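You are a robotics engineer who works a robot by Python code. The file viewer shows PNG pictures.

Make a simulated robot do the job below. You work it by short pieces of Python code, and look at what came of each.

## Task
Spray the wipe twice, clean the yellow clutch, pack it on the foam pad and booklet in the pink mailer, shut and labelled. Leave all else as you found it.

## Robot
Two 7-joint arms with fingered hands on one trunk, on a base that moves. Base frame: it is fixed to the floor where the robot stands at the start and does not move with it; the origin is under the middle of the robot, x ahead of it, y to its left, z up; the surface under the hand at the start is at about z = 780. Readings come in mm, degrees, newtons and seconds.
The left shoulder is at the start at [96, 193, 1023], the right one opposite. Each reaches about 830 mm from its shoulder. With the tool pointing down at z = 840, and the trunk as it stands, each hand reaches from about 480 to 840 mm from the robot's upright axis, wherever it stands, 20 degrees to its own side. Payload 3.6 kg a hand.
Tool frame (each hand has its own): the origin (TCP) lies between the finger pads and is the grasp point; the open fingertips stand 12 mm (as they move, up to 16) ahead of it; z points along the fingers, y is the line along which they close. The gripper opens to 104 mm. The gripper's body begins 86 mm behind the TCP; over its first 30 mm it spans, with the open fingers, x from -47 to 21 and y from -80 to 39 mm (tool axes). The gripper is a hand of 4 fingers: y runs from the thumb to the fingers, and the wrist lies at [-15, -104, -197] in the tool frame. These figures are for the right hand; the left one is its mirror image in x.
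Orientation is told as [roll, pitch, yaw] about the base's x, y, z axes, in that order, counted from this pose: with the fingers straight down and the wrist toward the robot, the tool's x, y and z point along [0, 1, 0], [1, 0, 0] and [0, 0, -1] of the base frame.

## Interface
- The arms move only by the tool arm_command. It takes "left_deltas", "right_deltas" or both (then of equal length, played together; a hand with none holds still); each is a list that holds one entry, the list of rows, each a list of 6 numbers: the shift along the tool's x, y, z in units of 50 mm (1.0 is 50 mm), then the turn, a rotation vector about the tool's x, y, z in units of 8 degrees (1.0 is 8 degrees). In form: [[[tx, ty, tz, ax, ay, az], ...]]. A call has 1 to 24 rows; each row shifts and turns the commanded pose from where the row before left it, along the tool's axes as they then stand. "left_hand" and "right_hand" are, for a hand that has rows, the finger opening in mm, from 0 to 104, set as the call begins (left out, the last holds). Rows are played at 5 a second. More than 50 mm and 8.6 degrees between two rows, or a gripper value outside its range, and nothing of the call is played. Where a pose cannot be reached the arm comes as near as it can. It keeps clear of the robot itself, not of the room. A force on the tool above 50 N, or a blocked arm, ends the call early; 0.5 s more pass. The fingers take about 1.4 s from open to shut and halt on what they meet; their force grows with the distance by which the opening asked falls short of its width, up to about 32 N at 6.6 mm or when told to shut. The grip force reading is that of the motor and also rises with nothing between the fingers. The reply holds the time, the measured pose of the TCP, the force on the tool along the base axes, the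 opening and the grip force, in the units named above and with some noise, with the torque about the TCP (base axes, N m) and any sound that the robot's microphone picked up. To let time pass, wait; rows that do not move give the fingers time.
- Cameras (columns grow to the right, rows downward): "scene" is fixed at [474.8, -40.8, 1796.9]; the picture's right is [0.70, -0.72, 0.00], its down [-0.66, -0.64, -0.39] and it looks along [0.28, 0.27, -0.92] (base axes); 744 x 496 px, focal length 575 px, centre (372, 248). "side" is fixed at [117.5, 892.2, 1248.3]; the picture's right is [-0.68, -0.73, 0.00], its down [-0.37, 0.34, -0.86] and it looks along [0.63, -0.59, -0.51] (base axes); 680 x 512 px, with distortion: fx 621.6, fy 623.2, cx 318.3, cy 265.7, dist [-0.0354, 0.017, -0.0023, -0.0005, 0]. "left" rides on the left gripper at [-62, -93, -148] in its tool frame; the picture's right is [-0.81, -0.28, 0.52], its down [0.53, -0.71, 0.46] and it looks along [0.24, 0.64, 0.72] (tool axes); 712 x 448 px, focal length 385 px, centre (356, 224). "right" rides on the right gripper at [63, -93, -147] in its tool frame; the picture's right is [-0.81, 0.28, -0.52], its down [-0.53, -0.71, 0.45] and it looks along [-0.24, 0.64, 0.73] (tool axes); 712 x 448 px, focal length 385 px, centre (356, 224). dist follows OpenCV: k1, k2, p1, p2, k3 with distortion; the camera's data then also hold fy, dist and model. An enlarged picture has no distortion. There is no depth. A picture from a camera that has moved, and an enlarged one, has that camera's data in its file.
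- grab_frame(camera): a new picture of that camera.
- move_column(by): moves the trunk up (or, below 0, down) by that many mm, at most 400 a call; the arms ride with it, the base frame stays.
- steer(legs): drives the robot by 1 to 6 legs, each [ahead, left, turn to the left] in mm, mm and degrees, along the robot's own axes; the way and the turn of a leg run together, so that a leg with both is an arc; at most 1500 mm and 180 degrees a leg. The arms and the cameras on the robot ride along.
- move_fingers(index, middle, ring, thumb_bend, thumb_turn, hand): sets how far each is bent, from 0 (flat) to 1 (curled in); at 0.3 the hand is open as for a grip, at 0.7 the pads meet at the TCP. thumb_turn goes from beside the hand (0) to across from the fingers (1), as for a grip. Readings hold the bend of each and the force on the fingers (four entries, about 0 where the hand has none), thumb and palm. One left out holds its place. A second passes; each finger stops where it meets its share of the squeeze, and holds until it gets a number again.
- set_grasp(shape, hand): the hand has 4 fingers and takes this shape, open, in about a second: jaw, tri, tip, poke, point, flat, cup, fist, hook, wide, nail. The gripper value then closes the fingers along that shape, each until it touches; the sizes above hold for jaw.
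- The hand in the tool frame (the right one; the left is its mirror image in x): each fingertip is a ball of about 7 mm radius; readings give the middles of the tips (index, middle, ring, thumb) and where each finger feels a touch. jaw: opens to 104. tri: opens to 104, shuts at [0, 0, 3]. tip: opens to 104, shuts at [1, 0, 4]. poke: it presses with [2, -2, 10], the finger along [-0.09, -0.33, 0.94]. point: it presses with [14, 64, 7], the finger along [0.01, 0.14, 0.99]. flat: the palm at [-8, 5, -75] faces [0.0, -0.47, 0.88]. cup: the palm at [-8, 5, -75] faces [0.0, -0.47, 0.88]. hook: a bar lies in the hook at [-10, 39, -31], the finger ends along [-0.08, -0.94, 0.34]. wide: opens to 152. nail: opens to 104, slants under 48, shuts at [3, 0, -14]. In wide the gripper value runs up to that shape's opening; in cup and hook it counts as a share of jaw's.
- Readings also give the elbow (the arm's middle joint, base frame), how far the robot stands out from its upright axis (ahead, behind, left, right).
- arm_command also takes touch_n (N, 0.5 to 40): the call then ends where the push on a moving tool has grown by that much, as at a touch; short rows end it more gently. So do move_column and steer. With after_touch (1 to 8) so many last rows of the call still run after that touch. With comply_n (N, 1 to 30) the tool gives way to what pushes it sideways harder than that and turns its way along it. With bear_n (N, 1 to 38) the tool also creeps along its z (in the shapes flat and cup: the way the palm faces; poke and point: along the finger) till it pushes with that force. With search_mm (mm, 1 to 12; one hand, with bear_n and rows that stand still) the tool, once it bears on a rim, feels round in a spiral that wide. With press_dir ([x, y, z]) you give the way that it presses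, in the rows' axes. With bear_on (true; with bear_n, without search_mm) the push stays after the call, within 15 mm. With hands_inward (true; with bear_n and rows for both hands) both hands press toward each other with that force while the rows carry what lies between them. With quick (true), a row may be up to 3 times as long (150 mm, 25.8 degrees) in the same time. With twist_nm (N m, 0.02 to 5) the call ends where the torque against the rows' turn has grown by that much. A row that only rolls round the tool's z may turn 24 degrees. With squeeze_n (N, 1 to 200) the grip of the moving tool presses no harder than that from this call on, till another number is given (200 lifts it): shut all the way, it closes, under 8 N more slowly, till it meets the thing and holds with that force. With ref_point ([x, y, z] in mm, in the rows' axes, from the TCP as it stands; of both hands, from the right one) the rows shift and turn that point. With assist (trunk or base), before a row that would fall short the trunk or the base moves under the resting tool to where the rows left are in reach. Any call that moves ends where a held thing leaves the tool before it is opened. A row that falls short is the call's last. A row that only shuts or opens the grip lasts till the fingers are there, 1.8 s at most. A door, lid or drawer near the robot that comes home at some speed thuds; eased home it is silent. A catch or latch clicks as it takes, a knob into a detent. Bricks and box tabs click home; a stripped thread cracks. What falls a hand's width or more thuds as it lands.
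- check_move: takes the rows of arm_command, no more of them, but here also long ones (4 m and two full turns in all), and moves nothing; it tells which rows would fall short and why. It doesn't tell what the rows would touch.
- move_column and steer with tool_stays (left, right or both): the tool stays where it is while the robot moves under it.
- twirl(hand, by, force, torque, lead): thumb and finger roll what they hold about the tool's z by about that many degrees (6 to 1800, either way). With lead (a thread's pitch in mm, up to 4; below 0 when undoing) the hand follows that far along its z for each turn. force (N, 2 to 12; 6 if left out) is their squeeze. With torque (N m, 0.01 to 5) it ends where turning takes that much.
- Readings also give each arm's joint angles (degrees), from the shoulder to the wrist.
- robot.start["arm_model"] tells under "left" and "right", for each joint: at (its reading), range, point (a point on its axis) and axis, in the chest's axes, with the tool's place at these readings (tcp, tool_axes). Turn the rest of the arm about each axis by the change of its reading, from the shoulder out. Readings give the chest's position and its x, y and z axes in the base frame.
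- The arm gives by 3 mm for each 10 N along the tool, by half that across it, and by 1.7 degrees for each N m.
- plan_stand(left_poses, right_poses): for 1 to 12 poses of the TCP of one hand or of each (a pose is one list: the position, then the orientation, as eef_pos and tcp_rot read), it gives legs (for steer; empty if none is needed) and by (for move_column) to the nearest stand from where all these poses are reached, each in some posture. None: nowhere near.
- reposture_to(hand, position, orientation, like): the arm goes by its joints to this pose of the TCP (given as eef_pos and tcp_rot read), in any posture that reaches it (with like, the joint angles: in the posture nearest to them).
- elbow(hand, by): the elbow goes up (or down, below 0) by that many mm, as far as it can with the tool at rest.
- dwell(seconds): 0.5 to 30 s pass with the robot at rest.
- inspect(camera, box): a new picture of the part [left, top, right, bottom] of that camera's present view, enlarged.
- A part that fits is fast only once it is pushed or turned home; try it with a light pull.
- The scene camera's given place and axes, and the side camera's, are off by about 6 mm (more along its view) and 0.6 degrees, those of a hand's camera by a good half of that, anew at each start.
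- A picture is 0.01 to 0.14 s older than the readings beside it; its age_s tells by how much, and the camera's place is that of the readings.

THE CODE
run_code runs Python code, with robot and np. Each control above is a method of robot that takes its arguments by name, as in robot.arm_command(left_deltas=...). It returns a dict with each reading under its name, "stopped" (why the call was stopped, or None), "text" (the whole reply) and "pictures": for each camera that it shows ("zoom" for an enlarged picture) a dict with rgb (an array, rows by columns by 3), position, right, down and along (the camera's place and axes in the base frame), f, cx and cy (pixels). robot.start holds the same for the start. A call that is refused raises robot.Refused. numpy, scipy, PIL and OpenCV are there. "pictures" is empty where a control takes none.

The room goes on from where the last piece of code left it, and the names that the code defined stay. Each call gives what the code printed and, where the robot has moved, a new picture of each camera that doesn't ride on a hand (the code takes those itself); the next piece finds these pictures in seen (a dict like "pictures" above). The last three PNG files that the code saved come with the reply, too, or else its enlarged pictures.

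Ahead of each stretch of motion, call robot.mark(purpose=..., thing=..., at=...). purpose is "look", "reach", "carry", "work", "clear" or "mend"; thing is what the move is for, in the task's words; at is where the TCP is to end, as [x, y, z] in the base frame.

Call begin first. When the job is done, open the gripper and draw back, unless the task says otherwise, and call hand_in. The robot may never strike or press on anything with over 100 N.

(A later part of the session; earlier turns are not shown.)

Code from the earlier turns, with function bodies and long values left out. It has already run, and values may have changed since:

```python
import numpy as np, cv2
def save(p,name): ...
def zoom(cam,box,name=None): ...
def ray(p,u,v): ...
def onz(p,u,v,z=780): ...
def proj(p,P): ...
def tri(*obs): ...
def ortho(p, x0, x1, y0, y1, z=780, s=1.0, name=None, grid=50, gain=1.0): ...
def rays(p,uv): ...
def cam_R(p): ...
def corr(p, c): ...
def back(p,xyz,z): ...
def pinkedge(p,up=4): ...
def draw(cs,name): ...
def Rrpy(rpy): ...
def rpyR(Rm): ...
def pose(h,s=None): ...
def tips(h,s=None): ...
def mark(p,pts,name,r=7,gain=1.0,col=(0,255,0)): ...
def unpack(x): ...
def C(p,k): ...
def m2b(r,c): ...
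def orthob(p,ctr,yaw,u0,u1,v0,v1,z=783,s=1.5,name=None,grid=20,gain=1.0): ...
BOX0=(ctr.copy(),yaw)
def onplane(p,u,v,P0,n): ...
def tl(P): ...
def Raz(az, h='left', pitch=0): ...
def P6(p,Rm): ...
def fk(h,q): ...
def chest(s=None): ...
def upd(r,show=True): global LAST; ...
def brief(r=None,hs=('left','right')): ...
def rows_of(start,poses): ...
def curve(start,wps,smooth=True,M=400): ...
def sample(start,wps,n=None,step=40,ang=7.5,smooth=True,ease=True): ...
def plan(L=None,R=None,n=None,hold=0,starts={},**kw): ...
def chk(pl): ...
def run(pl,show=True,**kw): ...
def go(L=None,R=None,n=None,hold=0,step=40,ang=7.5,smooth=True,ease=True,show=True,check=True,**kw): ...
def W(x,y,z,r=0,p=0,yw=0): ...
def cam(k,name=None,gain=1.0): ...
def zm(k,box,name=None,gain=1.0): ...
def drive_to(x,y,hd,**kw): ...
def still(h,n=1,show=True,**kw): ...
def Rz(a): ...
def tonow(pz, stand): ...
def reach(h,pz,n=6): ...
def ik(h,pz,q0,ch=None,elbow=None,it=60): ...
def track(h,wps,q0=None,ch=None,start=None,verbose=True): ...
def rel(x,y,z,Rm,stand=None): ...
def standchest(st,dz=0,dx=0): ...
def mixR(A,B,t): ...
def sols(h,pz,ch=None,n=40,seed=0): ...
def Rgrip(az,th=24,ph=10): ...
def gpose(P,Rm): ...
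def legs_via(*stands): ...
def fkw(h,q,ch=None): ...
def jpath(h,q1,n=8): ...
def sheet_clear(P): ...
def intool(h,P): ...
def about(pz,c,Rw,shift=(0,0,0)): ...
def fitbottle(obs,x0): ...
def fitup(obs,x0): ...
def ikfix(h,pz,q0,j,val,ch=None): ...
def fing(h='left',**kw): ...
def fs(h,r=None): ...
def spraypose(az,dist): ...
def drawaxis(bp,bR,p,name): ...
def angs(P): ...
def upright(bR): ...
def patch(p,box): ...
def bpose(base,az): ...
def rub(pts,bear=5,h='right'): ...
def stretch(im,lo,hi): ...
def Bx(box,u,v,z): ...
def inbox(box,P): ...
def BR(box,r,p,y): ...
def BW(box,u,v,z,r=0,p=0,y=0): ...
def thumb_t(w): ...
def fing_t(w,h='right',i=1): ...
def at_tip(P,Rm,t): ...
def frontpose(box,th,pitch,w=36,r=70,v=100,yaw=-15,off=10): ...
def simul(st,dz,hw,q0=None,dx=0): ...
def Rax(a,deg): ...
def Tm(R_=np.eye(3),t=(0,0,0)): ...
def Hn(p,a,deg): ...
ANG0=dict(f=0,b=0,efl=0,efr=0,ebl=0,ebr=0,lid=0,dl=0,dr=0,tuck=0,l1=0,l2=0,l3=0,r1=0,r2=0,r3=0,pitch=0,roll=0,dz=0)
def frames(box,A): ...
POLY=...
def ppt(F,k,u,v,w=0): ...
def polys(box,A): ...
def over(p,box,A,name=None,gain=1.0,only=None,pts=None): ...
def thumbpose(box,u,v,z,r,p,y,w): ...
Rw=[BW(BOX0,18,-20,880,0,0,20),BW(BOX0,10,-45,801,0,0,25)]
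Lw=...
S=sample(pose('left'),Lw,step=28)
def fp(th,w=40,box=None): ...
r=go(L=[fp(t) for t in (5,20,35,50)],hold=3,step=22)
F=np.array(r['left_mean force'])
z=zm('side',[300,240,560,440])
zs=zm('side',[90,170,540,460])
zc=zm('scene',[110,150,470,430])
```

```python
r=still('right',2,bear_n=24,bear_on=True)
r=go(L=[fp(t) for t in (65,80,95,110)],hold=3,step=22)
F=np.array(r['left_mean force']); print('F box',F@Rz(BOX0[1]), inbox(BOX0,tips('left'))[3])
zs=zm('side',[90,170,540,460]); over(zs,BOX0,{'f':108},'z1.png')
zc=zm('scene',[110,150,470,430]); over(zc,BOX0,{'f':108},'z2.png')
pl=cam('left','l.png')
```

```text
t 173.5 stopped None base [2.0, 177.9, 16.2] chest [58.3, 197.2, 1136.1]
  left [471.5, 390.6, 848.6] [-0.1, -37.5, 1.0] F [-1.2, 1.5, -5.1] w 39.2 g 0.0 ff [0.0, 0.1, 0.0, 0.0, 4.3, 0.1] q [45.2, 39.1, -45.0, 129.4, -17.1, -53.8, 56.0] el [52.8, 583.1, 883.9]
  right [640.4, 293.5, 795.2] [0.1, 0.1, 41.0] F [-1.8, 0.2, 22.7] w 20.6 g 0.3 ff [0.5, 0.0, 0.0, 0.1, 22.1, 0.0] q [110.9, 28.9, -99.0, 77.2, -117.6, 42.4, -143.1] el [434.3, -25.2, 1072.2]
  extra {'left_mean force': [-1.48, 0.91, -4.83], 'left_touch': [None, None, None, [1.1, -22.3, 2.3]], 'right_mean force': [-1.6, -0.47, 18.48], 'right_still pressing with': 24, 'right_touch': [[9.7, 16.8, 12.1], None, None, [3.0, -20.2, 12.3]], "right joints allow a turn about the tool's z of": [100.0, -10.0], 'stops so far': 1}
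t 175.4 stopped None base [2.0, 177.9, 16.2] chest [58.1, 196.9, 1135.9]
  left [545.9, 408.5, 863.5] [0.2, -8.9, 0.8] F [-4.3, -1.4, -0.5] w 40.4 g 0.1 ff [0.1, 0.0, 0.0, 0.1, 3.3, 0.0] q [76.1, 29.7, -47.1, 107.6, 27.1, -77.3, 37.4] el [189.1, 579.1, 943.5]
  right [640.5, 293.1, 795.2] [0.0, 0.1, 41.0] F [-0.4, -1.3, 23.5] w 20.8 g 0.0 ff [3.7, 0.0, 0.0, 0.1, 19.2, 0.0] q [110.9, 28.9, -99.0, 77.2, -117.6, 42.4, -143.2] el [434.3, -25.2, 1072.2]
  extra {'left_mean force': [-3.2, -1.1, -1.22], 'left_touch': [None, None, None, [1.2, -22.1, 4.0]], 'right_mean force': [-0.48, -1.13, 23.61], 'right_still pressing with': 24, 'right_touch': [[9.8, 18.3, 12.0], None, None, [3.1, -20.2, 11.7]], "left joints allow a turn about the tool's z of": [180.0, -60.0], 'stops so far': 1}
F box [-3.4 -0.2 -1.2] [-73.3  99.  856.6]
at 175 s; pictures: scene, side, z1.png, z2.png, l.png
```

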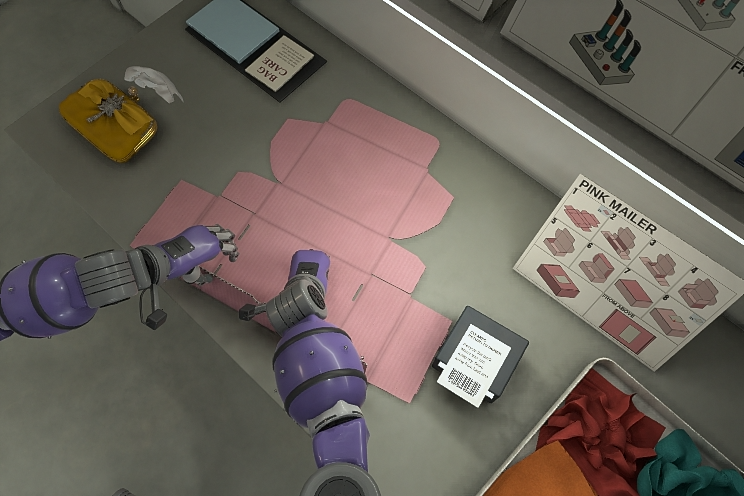

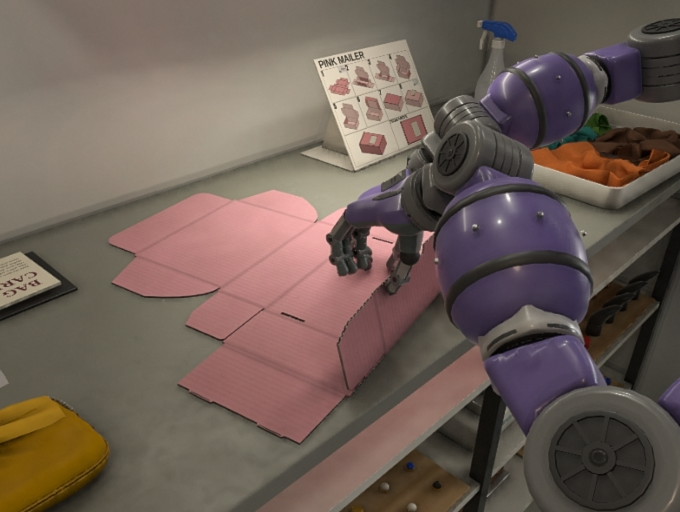

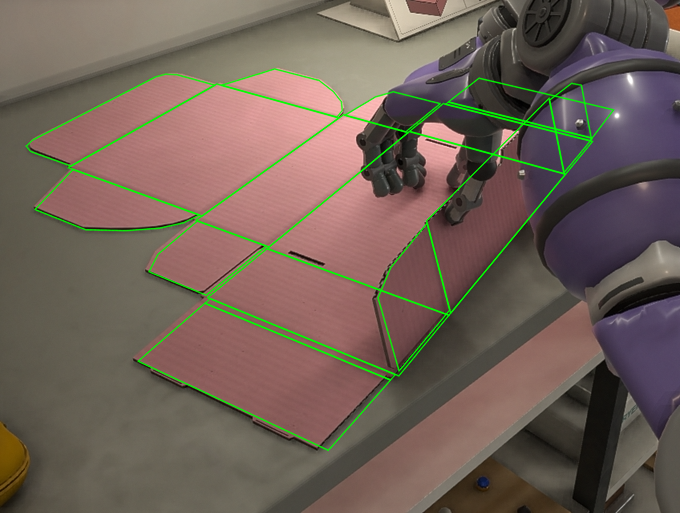

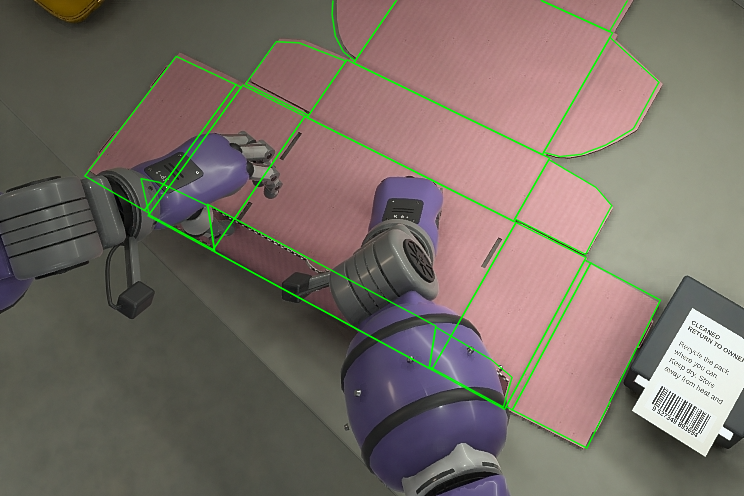

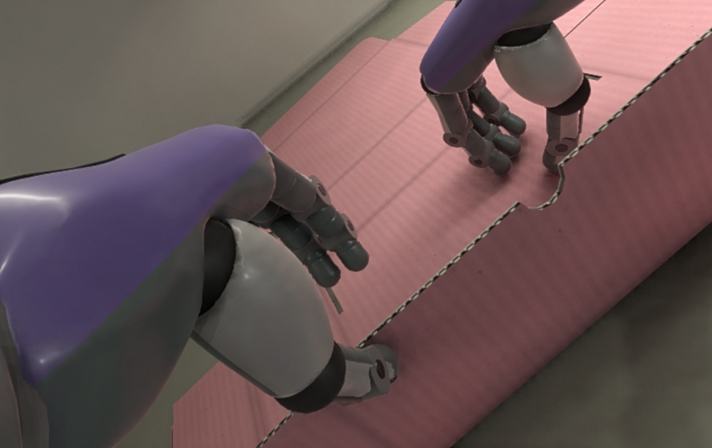

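```python
from scipy.optimize import least_squares
def fitbox(box,A,free,obs,verbose=True):
    # obs: (pic,panel,(u,v,w),px,py) point, or (pic,panel,((u,v,w),(u,v,w)),px,py) on a line
    A={**ANG0,**A}; x0=[{'x':box[0][0],'y':box[0][1],'yaw':box[1]}.get(k,A.get(k)) for k in free]
    def un(x):
        d=dict(zip(free,x)); b=(np.array([d.get('x',box[0][0]),d.get('y',box[0][1])]),d.get('yaw',box[1])); return b,{**A,**{k:v for k,v in d.items() if k in ANG0}}
    def res(x):
        b,a=un(x); F=frames(b,a); out=[]
        for p,k,g,px,py in obs:
            o,d=ray(p,px,py); d=d/np.linalg.norm(d)
            if np.ndim(g[0])==0:
                P=ppt(F,k,*g)-o; e=P-d*(P@d); out+=[e@np.array(p['right']),e@np.array(p['down'])]
            else:
                P=ppt(F,k,*g[0]); Q=ppt(F,k,*g[1]); n=np.cross(d,Q-P); n/=np.linalg.norm(n); out.append(n@(P-o))
        return np.r_[out,0.003*(x-np.array(x0))]
    s=least_squares(res,np.array(x0,float)); b,a=un(s.x)
    if verbose: print({k:round(float(v),1) for k,v in zip(free,s.x)},'res',np.round(s.fun[:-len(free)],1))
    return b,a
BOXA,A1=fitbox(BOX0,{'f':108},['x','y','yaw','f'],[(zs,'l3',(-84,304,0),321,446),(zs,'l3',(84,304,0),134,359),(zs,'dl',(313,195,0),34,208),(zc,'r3',(-84,-304,0),589,447),(zc,'r3',(84,-304,0),662,300),(zc,'l3',(84,304,0),179,53),(zc,'dr',(313,-195,0),663,84),
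  (pl,'f',((-172,-130,0),(-172,130,0)),440,275),(pl,'f',((-172,-130,0),(-172,130,0)),650,79)])
pin=BW(BOXA,-90.5,100,853,0,0,-3)
r=go(L=[pin],hold=3,step=15)
print(inbox(BOXA,tips('left')))
pl2=cam('left','l.png'); zs2=zm('side',[280,240,480,410],'z1.png')
```

```text
{'x': 620.5, 'y': 332.2, 'yaw': 15.5, 'f': 103.8} res [ 0.9  0.1  0.4 -1.6  0.3 -1.9 -1.5  0.4 -0.   0.1  0.7  0.3 -1.3 -2.2  0.6 -0.6]
t 177.7 stopped None base [2.0, 177.9, 16.2] chest [58.3, 196.9, 1135.9]
  left [508.8, 405.5, 851.9] [-0.2, 0.4, 12.6] F [-1.2, -0.6, 0.9] w 40.5 g 0.1 ff [0.0, 0.0, 0.2, 0.0, 1.2, 0.1] q [75.6, 26.6, -47.0, 110.0, 25.4, -93.4, 48.0] el [199.1, 561.1, 933.3]
  right [640.9, 293.2, 795.1] [0.1, -0.1, 41.0] F [1.2, -2.0, 23.5] w 21.6 g 0.0 ff [2.9, 0.0, 0.1, 0.1, 20.0, 0.0] q [110.9, 28.9, -99.0, 77.2, -117.7, 42.3, -143.1] el [432.2, -28.3, 1069.4]
  extra {'left_mean force': [-1.18, -0.32, -0.09], 'left_touch': [None, None, None, [-0.1, -22.8, -1.4]], 'right_mean force': [0.18, -1.15, 23.07], 'right_still pressing with': 24, 'right_touch': [[10.6, 17.6, 12.1], None, None, [3.3, -21.0, 12.0]], "left joints allow a turn about the tool's z of": [200.0, -130.0], 'stops so far': 1}
[[ -61.7   92.8  848.1]
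 [ -59.3  109.6  847.3]
 [ -58.1  125.8  851.1]
 [-116.3  101.8  849.1]]
at 178 s; pictures: scene, side, l.png, z1.png
```

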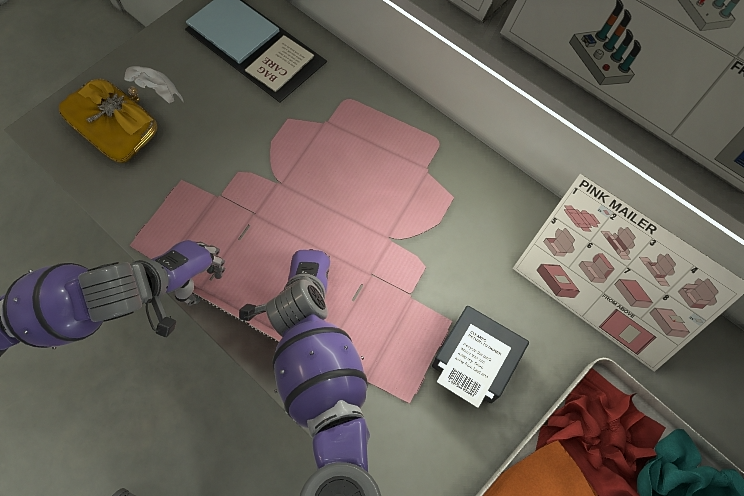

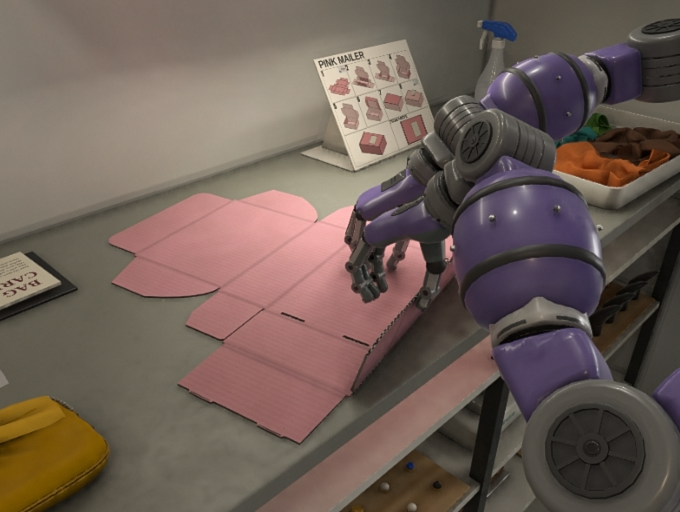

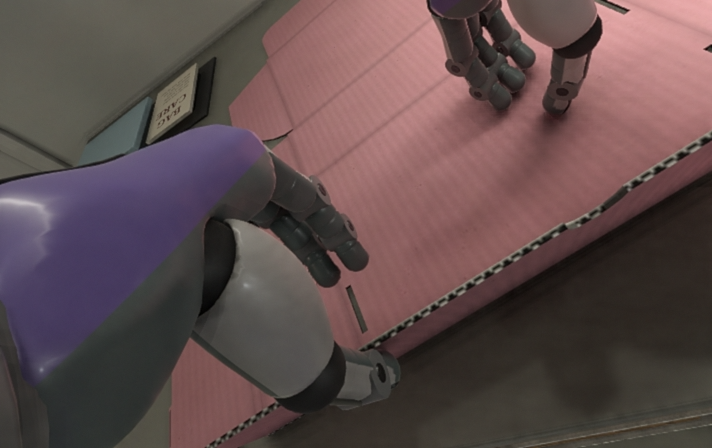

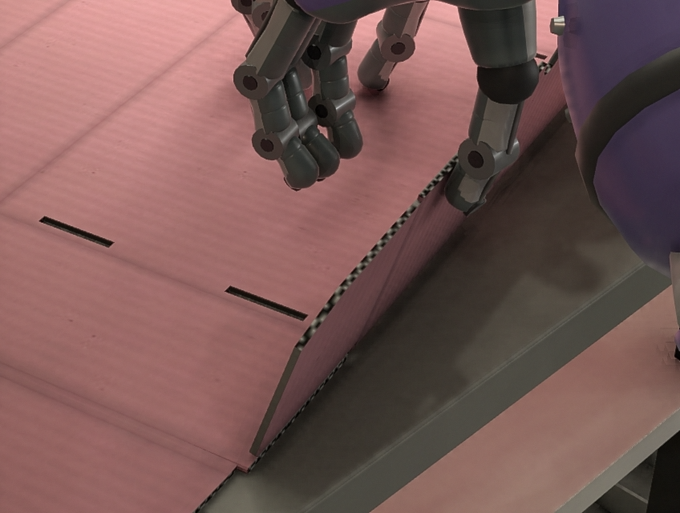

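```python
def fp(th,w=40,box=None,r=70): 
    return frontpose(box or BOXA,th,np.interp(th,[77,110,135,165],[0,-5,-5,-5]),w=w,r=r,yaw=-8)
robot.mark(purpose='work',thing='pink mailer front wall',at=[float(x) for x in fp(150)[0]])
r=go(L=[fp(t,r=68) for t in (92,106,120,133)],hold=3,step=20)
F=np.array(r['left_mean force']); print('F box',F@Rz(BOXA[1]), inbox(BOXA,tips('left'))[3])
pl=cam('left','l.png'); zs=zm('side',[280,200,480,410],'z1.png'); over(zs,BOXA,{'f':133},'z1.png');
```

```text
t 179.8 stopped None base [2.0, 177.9, 16.2] chest [58.2, 197.0, 1136.0]
  left [573.3, 420.0, 844.9] [0.1, -5.2, 7.8] F [-4.7, -0.3, 1.7] w 39.9 g 0.0 ff [0.0, 0.0, 0.1, 0.0, 4.5, 0.0] q [78.4, 24.2, -47.1, 97.2, 24.4, -79.2, 39.2] el [212.4, 552.1, 939.1]
  right [643.3, 294.5, 795.2] [0.1, -0.2, 41.0] F [2.0, 0.7, 21.5] w 23.1 g 11.7 ff [6.3, 0.4, 0.0, 0.0, 16.5, 0.1] q [110.8, 28.9, -99.0, 77.1, -117.8, 42.1, -143.1] el [432.2, -28.3, 1069.4]
  extra {'left_mean force': [-4.04, -0.59, 0.47], 'left_touch': [None, None, None, [-0.6, -22.8, 7.1]], 'right_mean force': [1.39, -0.63, 22.5], 'right_still pressing with': 24, 'right_touch': [[9.4, 18.2, 12.5], [-7.3, 14.7, 12.5], None, [3.5, -22.1, 11.7]], "left joints allow a turn about the tool's z of": [110.0, -70.0], 'stops so far': 1}
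F box [-4.1  0.5  0.5] [-47.6 101.1 839.3]
at 180 s; pictures: scene, side, l.png, z1.png
```

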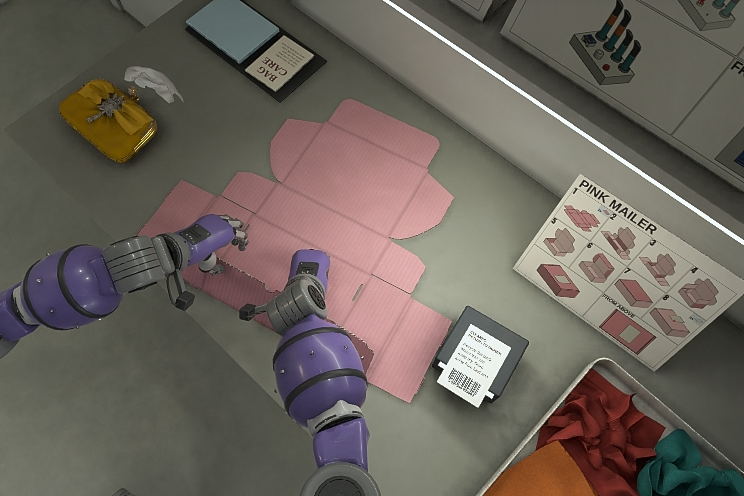

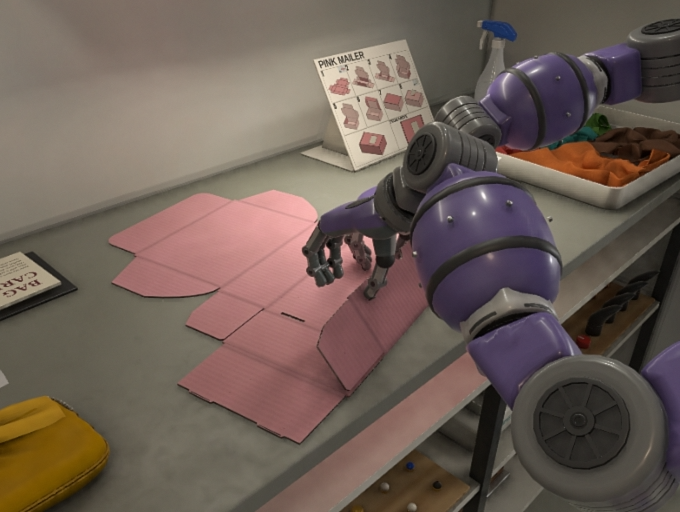

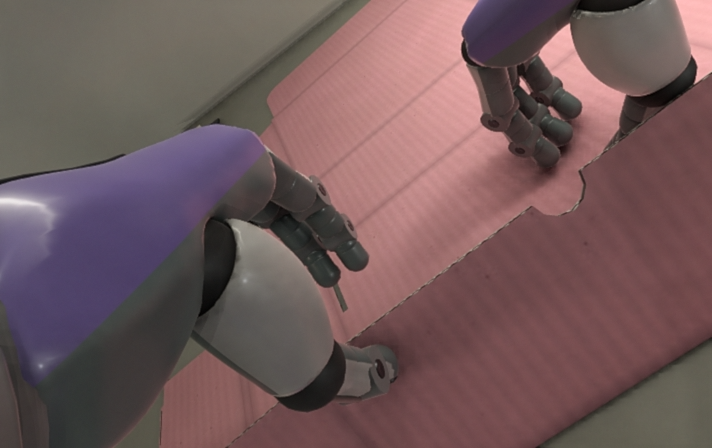

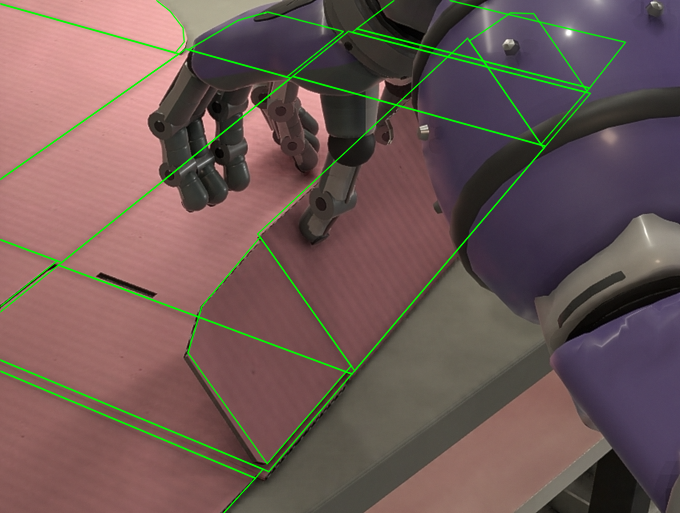

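```python
r=go(L=[fp(t,r=67) for t in (142,152)],R=[BW(BOXA,25,-48,850,0,0,25),BW(BOXA,70,-110,950,0,-10,25)],hold=3,step=35)
F=np.array(r['left_mean force']); print('F box',F@Rz(BOXA[1]), inbox(BOXA,tips('left'))[3])
zs=zm('side',[90,170,540,460]); over(zs,BOXA,{'f':152},'z1.png')
zc=zm('scene',[110,150,470,430]); over(zc,BOXA,{'f':152},'z2.png');
```

```text
t 180.6 stopped stopped in row 2 (right hand): the held thing left the tool; the commanded pose is now the measured one base [2.0, 177.9, 16.2] chest [58.3, 197.2, 1136.0]
  left [575.7, 420.0, 845.3] [0.1, -5.2, 7.8] F [-1.2, 0.6, 3.5] w 38.9 g 0.0 ff [0.0, 0.0, 0.0, 0.1, 2.4, 0.1] q [78.5, 24.0, -47.1, 96.9, 24.3, -79.1, 39.1] el [211.5, 552.7, 940.3]
  right [642.3, 293.6, 795.2] [0.1, 0.4, 40.9] F [-1.3, 0.9, 4.2] w 19.5 g 0.0 ff [4.2, 0.1, 0.1, 0.0, 0.0, 0.1] q [111.0, 28.9, -98.8, 77.2, -117.3, 42.8, -143.5] el [435.1, -28.9, 1069.2]
  extra {'left_touch': [None, None, None, [0.9, -18.9, 6.0]], 'right_touch': [[10.4, 15.9, 12.3], None, None, None], "left joints allow a turn about the tool's z of": [110.0, -70.0], "right joints allow a turn about the tool's z of": [90.0, -10.0], 'stops so far': 1, 'stopped in row 2 (right hand)': 'the held thing left the tool; the commanded pose is now the measured one'}
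Traceback (most recent call last):
  File "code119", line 2, in <module>
    F=np.array(r['left_mean force']); print('F box',F@Rz(BOXA[1]), inbox(BOXA,tips('left'))[3])
               ~^^^^^^^^^^^^^^^^^^^
KeyError: 'left_mean force'
at 181 s; pictures: scene, side
```

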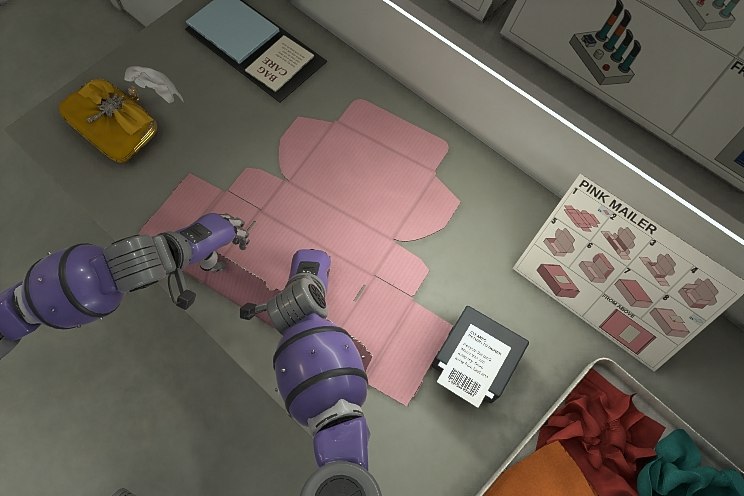

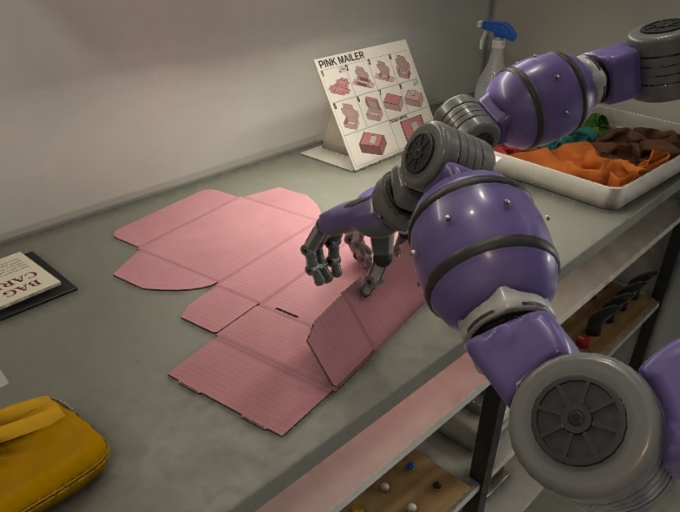

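```python
zs=zm('side',[90,170,540,460],'z1.png'); zc=zm('scene',[110,150,470,430],'z2.png'); pl=cam('left','l.png')
```

```text
at 181 s; pictures: z1.png, z2.png, l.png
```

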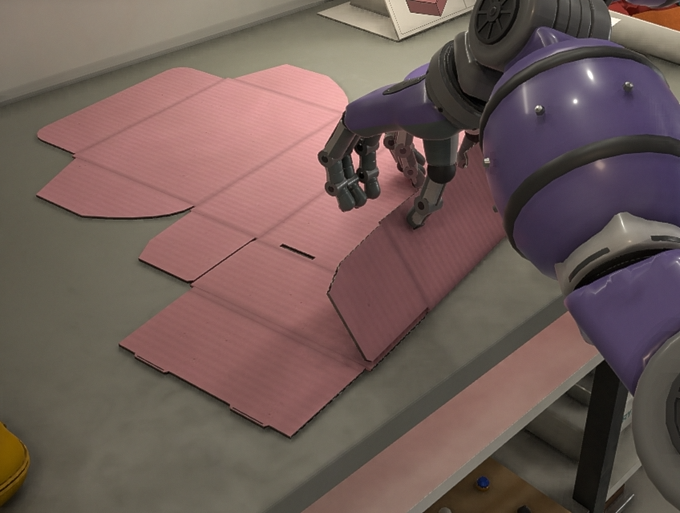

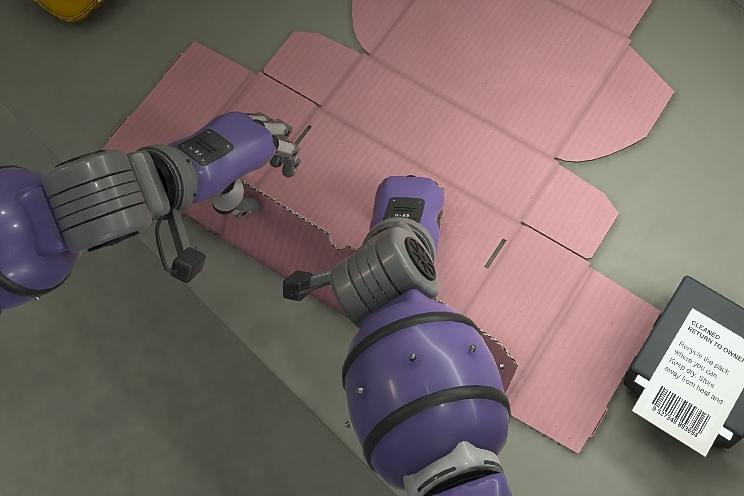

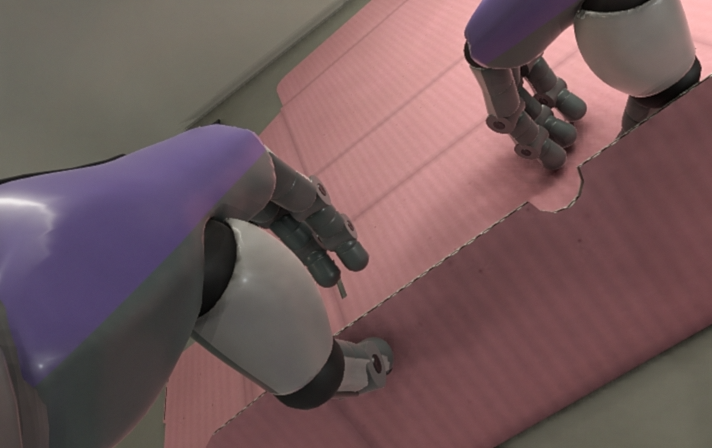

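```python
def pinkness(p):
    im=cv2.GaussianBlur(np.asarray(p['rgb']).astype(np.float32),(0,0),0.6); R_,G_,B_=im[...,0],im[...,1],im[...,2]
    s=(R_-G_)/(R_+4); ok=(B_/(G_+2)>0.8)&(B_<R_*0.93)&(R_>38)
    return np.where(ok,s,np.minimum(s,0.05)).astype(np.float32)
def autofit(box,A,free,pics,Rs=(14,8,4,3),only=None,verbose=True):
    A={**ANG0,**A}; PK=[pinkness(p) for p in pics]
    for Rmm in Rs:
        obs=[]; F=frames(box,A)
        for p,pk in zip(pics,PK):
            H,Wd=pk.shape; m=np.zeros((H,Wd),np.uint8); faces={}
            for k,P in POLY.items():
                w=0 if (np.array(p['position'])-ppt(F,k,*P[0]))@F[k][:3,2]>0 else -3
                X=np.array([ppt(F,k,u,v,w) for u,v in P])
                if ((X-p['position'])@p['along']).min()<25: continue
                uv=proj(p,X); faces[k]=(w,uv); cv2.fillPoly(m,[np.round(np.clip(uv,-2e4,2e4)).astype(np.int32)],1)
            for k,(w,uv) in faces.items():
                if only and k not in only: continue
                P=POLY[k]; c=uv.mean(0)
                for i in range(len(P)):
                    a,b=np.array(P[i],float),np.array(P[(i+1)%len(P)],float); n=max(1,int(np.linalg.norm(b-a)/14))
                    for t in (np.arange(n)+0.5)/n:
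                        g=a+(b-a)*t; X=ppt(F,k,*g,w); q=proj(p,X); d=proj(p,ppt(F,k,*(g+(b-a)*0.01),w))-q; d/=np.linalg.norm(d)+1e-9; nn=np.array([d[1],-d[0]]); nn*=np.sign(nn@(q-c))
                        sc=p['f']/((X-p['position'])@p['along']); Rp=max(2.5,Rmm*sc); o=q+nn*max(3,5*sc)
                        if not(Rp+2<q[0]<Wd-Rp-3 and Rp+2<q[1]<H-Rp-3) or not(0<=o[0]<Wd-1 and 0<=o[1]<H-1) or m[int(o[1]),int(o[0])]: continue
                        ts=np.arange(-Rp,Rp,0.33); S=(q+ts[:,None]*nn).astype(np.float32); v=cv2.remap(pk,S[None,:,0],S[None,:,1],cv2.INTER_LINEAR)[0]>0.16
                        j=np.where(v[:-1]&~v[1:])[0]
                        if len(j)==0: continue
                        j=j[np.argmin(abs(ts[j]))]; obs.append((p,k,np.r_[g,w,1],q+nn*(ts[j]+0.16),nn,sc))
        x0=np.array([{'x':box[0][0],'y':box[0][1],'yaw':box[1]}.get(k,A.get(k)) for k in free],float)
        def un(x):
            d=dict(zip(free,x)); return (np.array([d.get('x',box[0][0]),d.get('y',box[0][1])]),d.get('yaw',box[1])),{**A,**{k:v for k,v in d.items() if k in ANG0}}
        def res(x):
            F=frames(*un(x)); out=[]
            for p in pics:
                ob=[o for o in obs if o[0] is p]
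                if not ob: continue
                X=np.array([(F[o[1]]@o[2])[:3] for o in ob]); out.append(((proj(p,X)-np.array([o[3] for o in ob]))*np.array([o[4] for o in ob])).sum(1)/np.array([o[5] for o in ob]))
            return np.r_[np.concatenate(out),0.03*(x-x0)]
        s=least_squares(res,x0,loss='cauchy',f_scale=max(1,Rmm/3)); box,A=un(s.x)
    if verbose: print({k:round(float(v),1) for k,v in zip(free,s.x)},'n',len(obs),'med',round(float(np.median(abs(s.fun[:-len(free)]))),2),{k:sum(o[1]==k for o in obs) for k in set(o[1] for o in obs)})
    return box,A
BOXA,A1=fitbox(BOXA,{'f':128},['x','y','yaw','f'],[(zs,'l3',(-84,304,0),291,434),(zs,'l3',(84,304,0),120,344),(zs,'dl',(313,195,0),37,195),(zc,'r3',(-84,-304,0),579,452),(zc,'r3',(84,-304,0),659,311),(zc,'l3',(84,304,0),195,42),(zc,'dr',(313,-195,0),674,92),
  (pl,'f',((-172,-130,-3),(-172,130,-3)),440,260),(pl,'f',((-172,-130,-3),(-172,130,-3)),660,111)])
b_,a_=autofit(BOXA,A1,['x','y','yaw','f'],[zs,zc,pl],Rs=(6,4,3))
print(inbox(BOXA,tips('left'))[3],inbox(BOXA,tips('right')))
```

```text
{'x': 626.0, 'y': 333.5, 'yaw': 12.6, 'f': 128.2} res [ 1.1  1.8 -1.2 -0.7 -0.2 -1.2 -0.4  2.2  2.4 -0.5 -0.7 -1.3 -0.9 -0.5 -0.6  0.6]
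{'x': 626.2, 'y': 334.2, 'yaw': 12.4, 'f': 97.1} n 253 med 0.72 {'r3': 20, 'dr': 28, 'r2': 1, 'l3': 41, 'dl': 21, 'ebr': 9, 'base': 27, 'lid': 3, 'efl': 9, 'ebl': 18, 'f': 20, 'tuck': 46, 'l1': 8, 'l2': 2}
[-54.2  97.1 841.7] [[ 18.6 -29.1 791.5]
 [ 27.8 -43.8 791. ]
 [ 36.5 -58.6 793.4]
 [ -8.5 -51.7 791.9]]
at 181 s; pictures: none, as the robot has not moved
```

```python
BOXA=(np.array([626.1,333.8]),12.5)
def fp(th,w=40,box=None,r=70): return frontpose(box or BOXA,th,-5,w=w,r=r,yaw=-4.5,v=97)
r=go(L=[fp(t,r=65) for t in (142,154)],R=[BW(BOXA,22,-46,850,0,0,28),BW(BOXA,70,-110,950,0,-10,28)],hold=3,step=35,right_hand=26)
F=np.array(r['left_mean force']); print('F box',F@Rz(BOXA[1]), inbox(BOXA,tips('left'))[3])
zs=zm('side',[90,170,540,460]); over(zs,BOXA,{'f':152},'z1.png')
zc=zm('scene',[110,150,470,430]); over(zc,BOXA,{'f':152},'z2.png');
```

```text
t 183.9 stopped None base [2.0, 177.9, 16.2] chest [58.8, 197.3, 1136.0]
  left [596.5, 423.9, 825.2] [0.1, -5.2, 7.8] F [-0.4, 0.2, 0.7] w 39.9 g 0.1 ff [0.0, 0.0, 0.0, 0.2, 0.1, 0.0] q [78.9, 21.9, -47.6, 89.9, 23.5, -74.3, 37.2] el [220.9, 544.5, 938.6]
  right [718.3, 240.3, 945.6] [0.1, -9.9, 40.5] F [0.1, -0.8, -0.4] w 27.3 g 0.0 ff [0.0, 0.0, 0.1, 0.0, 0.1, 0.0] q [120.8, 38.1, -90.2, 75.4, -103.4, 44.1, -161.5] el [431.2, -74.0, 1122.1]
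  extra {'left_mean force': [-1.87, -0.08, 3.7], 'right_mean force': [0.09, -0.07, 0.05], "left joints allow a turn about the tool's z of": [100.0, -100.0], "right joints allow a turn about the tool's z of": [110.0, 0.0], 'stops so far': 1}
F box [-1.8  0.3  3.7] [-37.4  95.7 819.1]
at 184 s; pictures: scene, side, z1.png, z2.png
```

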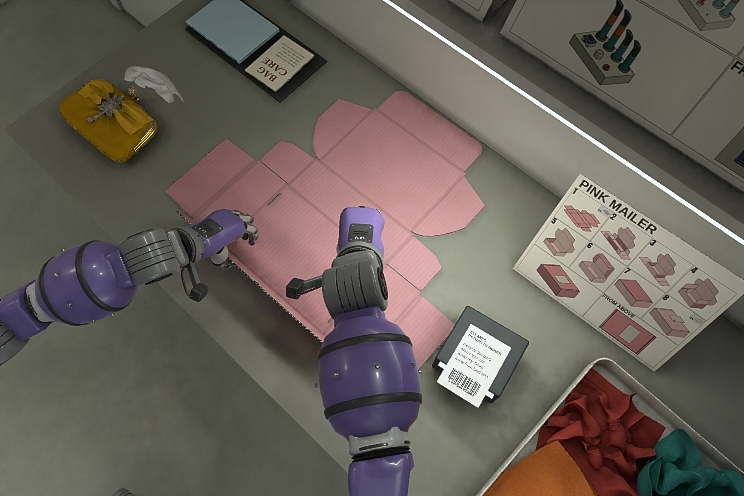

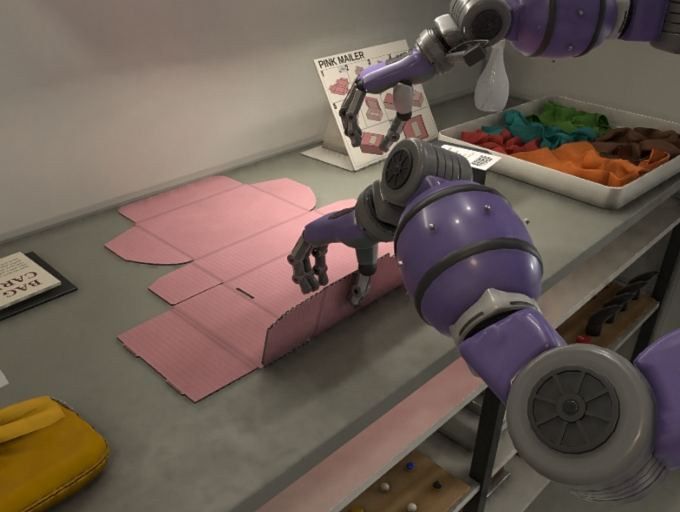

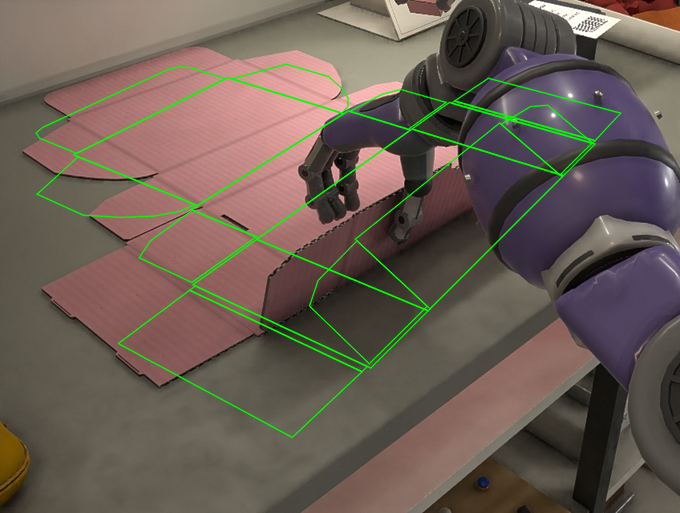

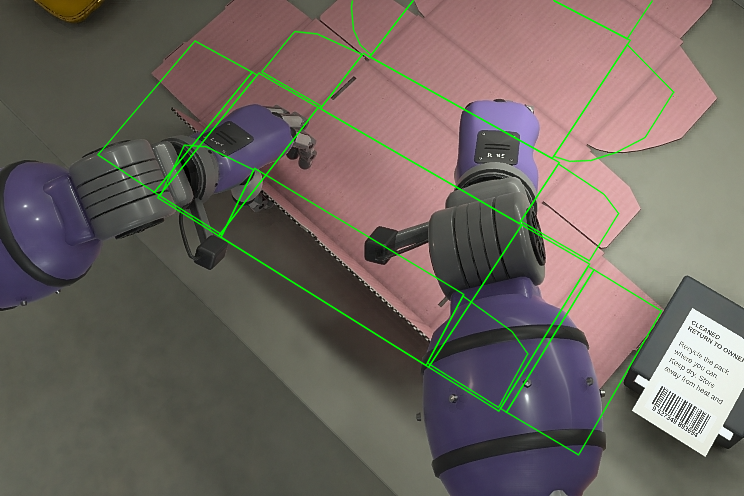

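```python
ps=cam('scene')
BOXA,A1=fitbox(BOXA,{'f':90},['x','y','yaw','f'],[(zs,'l3',(-84,304,0),159,383),(zs,'l3',(84,304,0),42,289),(zs,'dl',(313,195,0),23,151),(zc,'l3',(-84,304,0),152,73),(zc,'dr',(313,-195,0),718,98),
  (zc,'f',((-172,-130,-1.5),(-172,130,-1.5)),330,255),(zc,'f',((-172,-130,-1.5),(-172,130,-1.5)),400,318),(zc,'efl',(-154,214,-1.5),174,109)])
FLAT=['l3','r3','dl','dr','tuck','ebl','ebr','l1','r1']
zc2=zm('scene',[140,70,500,400]); BOXA,A1=autofit(BOXA,A1,['x','y','yaw'],[zs,zc2],Rs=(6,4,3),only=FLAT)
over(zs,BOXA,A1,'z1.png'); over(zc2,BOXA,A1,'z2.png'); pl=cam('left'); over(pl,BOXA,A1,'l.png'); print(inbox(BOXA,tips('left')))
```

```text
{'x': 680.2, 'y': 350.2, 'yaw': 2.8, 'f': 75.2} res [ 0.9  0.9 -0.8 -2.9  0.3 -2.  -0.2  0.4 -0.6 -0.1  0.5  0.8 -2.4  0.3]
{'x': 679.2, 'y': 352.5, 'yaw': 2.7} n 200 med 0.72 {'r3': 11, 'dr': 29, 'l3': 42, 'dl': 29, 'ebr': 15, 'ebl': 17, 'tuck': 52, 'l1': 5}
[[ -51.8   71.4  824. ]
 [ -51.8   88.4  823.4]
 [ -53.2  104.5  827.3]
 [-107.1   71.8  819.1]]
at 184 s; pictures: z1.png, z2.png, l.png
```

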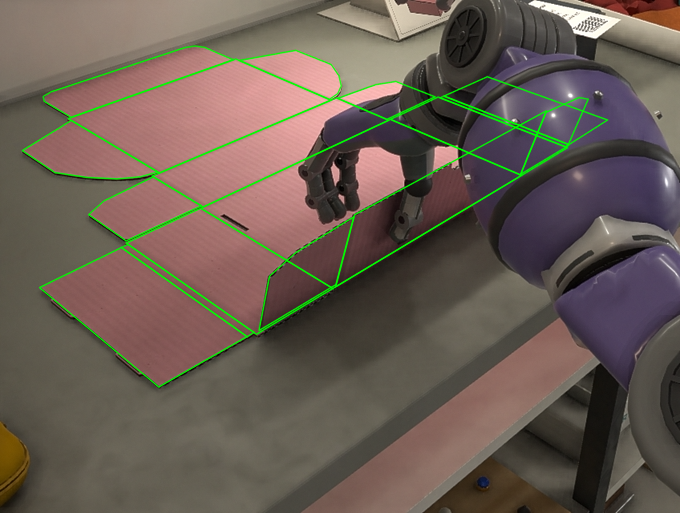

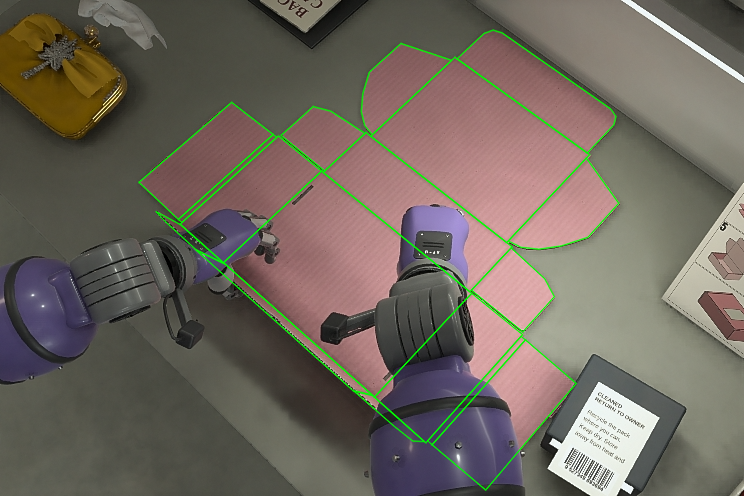

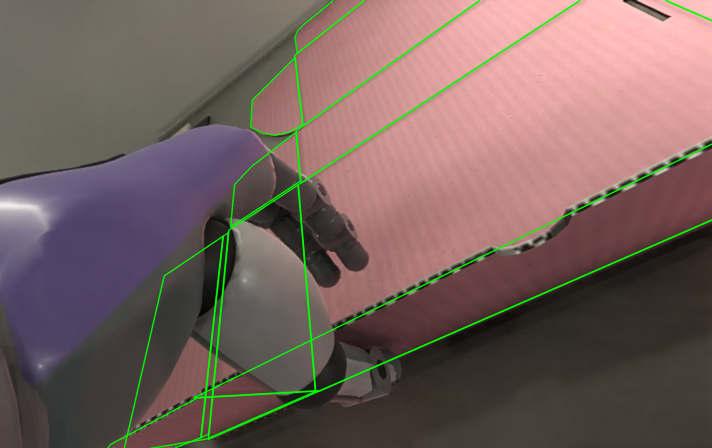

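```python
def fp(th,w=40,box=None,r=66): return frontpose(box or BOXA,th,-5,w=w,r=r,yaw=3,v=72)
Rh=BW(BOXA,50,-35,800,0,-4,32)
robot.mark(purpose='mend',thing='pink mailer front wall',at=[float(x) for x in Rh[0]])
r=go(L=[fp(72)],R=[BW(BOXA,48,-50,860,0,-6,34),Rh],step=35,right_hand=20,show=False)
r=still('right',3,bear_n=24,bear_on=True)
robot.mark(purpose='work',thing='pink mailer front wall',at=[float(x) for x in fp(168)[0]])
r=go(L=[fp(t) for t in (90,105,120,135,148)],hold=2,step=22)
F=np.array(r['left_mean force']); print('F box',F@Rz(BOXA[1]), inbox(BOXA,tips('left'))[3])
if r['stopped'] is None:
    r=go(L=[fp(t) for t in (158,168)],hold=3,step=8,touch_n=8)
    print('F box',np.array(r.get('left_mean force',r['left_wrist_force']))@Rz(BOXA[1]), inbox(BOXA,tips('left'))[3])
zs=zm('side',[90,170,540,460]); over(zs,BOXA,{'f':168},'z1.png');
```

```text
t 186.7 stopped None base [2.0, 177.9, 16.2] chest [56.7, 196.2, 1136.8]
  left [583.2, 421.3, 849.6] [-0.2, -5.1, 6.1] F [-0.3, -0.5, 1.0] w 41.5 g 0.1 ff [0.0, 0.1, 0.0, 0.0, 0.1, 0.0] q [79.6, 23.3, -46.4, 94.3, 26.2, -77.7, 36.2] el [219.6, 551.5, 945.3]
  right [733.3, 321.4, 796.1] [0.0, -3.7, 34.5] F [-4.7, -1.7, 19.8] w 21.8 g 0.0 ff [0.0, 0.0, 0.0, 0.0, 19.5, 0.0] q [108.0, 12.7, -93.0, 41.7, -106.5, 37.0, -161.6] el [427.6, 61.7, 1054.8]
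  extra {'left_mean force': [-0.12, 0.06, 0.02], 'right_mean force': [-1.88, -1.36, 10.75], 'right_still pressing with': 24, 'right_touch': [None, None, None, [1.7, -21.6, 12.0]], "right joints allow a turn about the tool's z of": [50.0, 0.0], 'stops so far': 1}
t 188.8 stopped None base [2.0, 177.9, 16.2] chest [56.0, 197.6, 1136.4]
  left [664.5, 426.8, 833.9] [0.2, -4.7, 5.6] F [-6.3, 1.5, 5.9] w 40.2 g 0.0 ff [0.0, 0.0, 0.1, 0.0, 8.5, 0.1] q [88.3, 12.2, -47.1, 65.9, 27.2, -65.8, 26.9] el [270.1, 503.5, 975.3]
  right [732.4, 320.3, 795.1] [-0.3, -3.9, 34.7] F [-2.1, -4.1, 21.4] w 21.8 g 0.1 ff [0.0, 0.0, 0.1, 0.0, 22.2, 0.1] q [107.8, 12.5, -93.0, 41.3, -106.6, 36.8, -161.9] el [427.8, 63.5, 1053.7]
  extra {'left_mean force': [-5.58, 0.88, 5.7], 'left_touch': [None, None, None, [0.9, -25.8, 8.0]], 'right_mean force': [-2.52, -3.95, 21.56], 'right_still pressing with': 24, 'right_touch': [None, None, None, [2.4, -17.6, 10.8]], "left joints allow a turn about the tool's z of": [50.0, -70.0], 'stops so far': 1}
F box [-5.5  1.1  5.7] [-39.4  73.7 829.1]
t 190.0 stopped stopped in row 3 (left hand): the force on the tool changed by as much as was asked; the commanded pose now lies on the row's line, as far along as the tool got base [2.0, 177.9, 16.2] chest [55.7, 197.8, 1136.4]
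  left [666.6, 425.4, 832.7] [0.4, -4.3, 5.3] F [-8.7, 2.5, 5.8] w 40.0 g 0.0 ff [0.0, 0.0, 0.0, 0.1, 9.8, 0.1] q [88.7, 11.6, -46.9, 64.3, 27.5, -65.3, 25.9] el [272.6, 501.3, 975.6]
  right [734.8, 319.3, 796.8] [-0.3, -4.2, 34.6] F [1.1, -3.5, 24.8] w 18.3 g 0.0 ff [0.0, 0.1, 0.0, 0.0, 24.8, 0.0] q [107.8, 12.1, -92.7, 40.4, -106.1, 36.7, -162.8] el [427.4, 61.4, 1051.7]
  extra {'left_touch': [None, None, None, [-0.1, -25.4, 8.2]], 'right_still pressing with': 24, 'right_touch': [None, None, None, [2.7, -19.6, 12.4]], "left joints allow a turn about the tool's z of": [50.0, -70.0], 'stops so far': 1, 'stopped in row 3 (left hand)': "the force on the tool changed by as much as was asked; the commanded pose now lies on the row's line, as far along as the tool got"}
F box [-8.6  2.9  5.8] [-37.2  72.  827.6]
at 190 s; pictures: scene, side, z1.png
```

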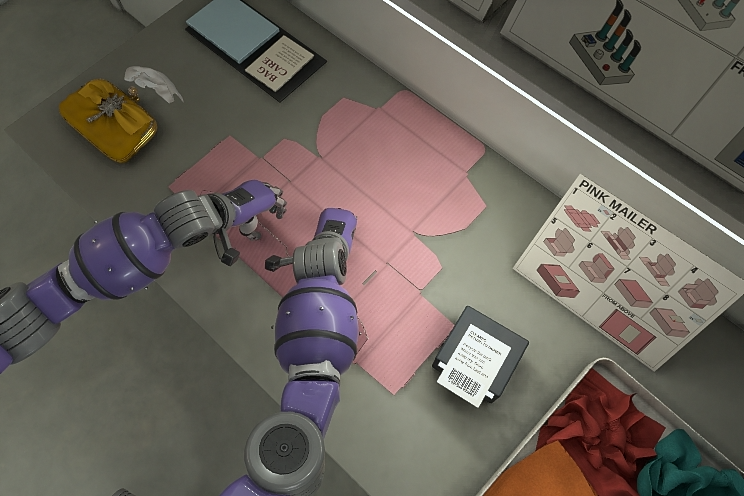

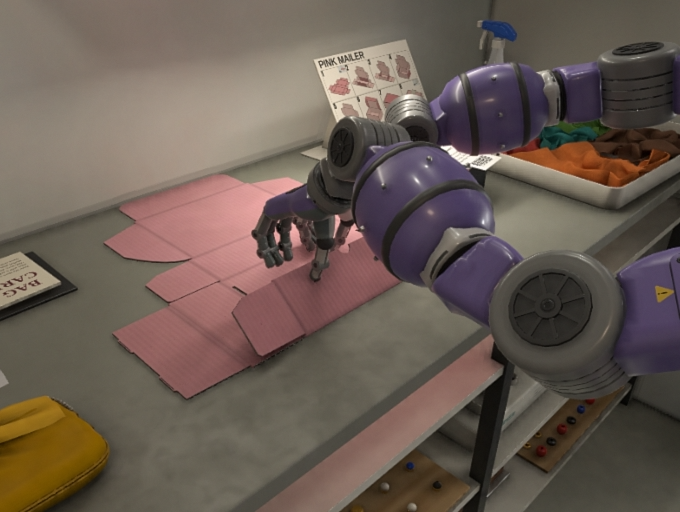

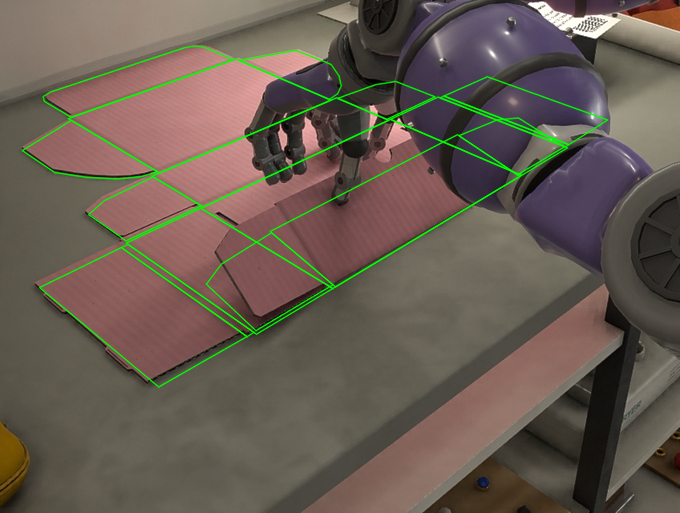

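```python
z1=zm('side',[210,250,350,380],'z1.png',1.3); z2=zm('scene',[320,280,440,400],'z2.png',1.3); pl=cam('left','l.png',1.3)
```

```text
at 190 s; pictures: z1.png, z2.png, l.png
```

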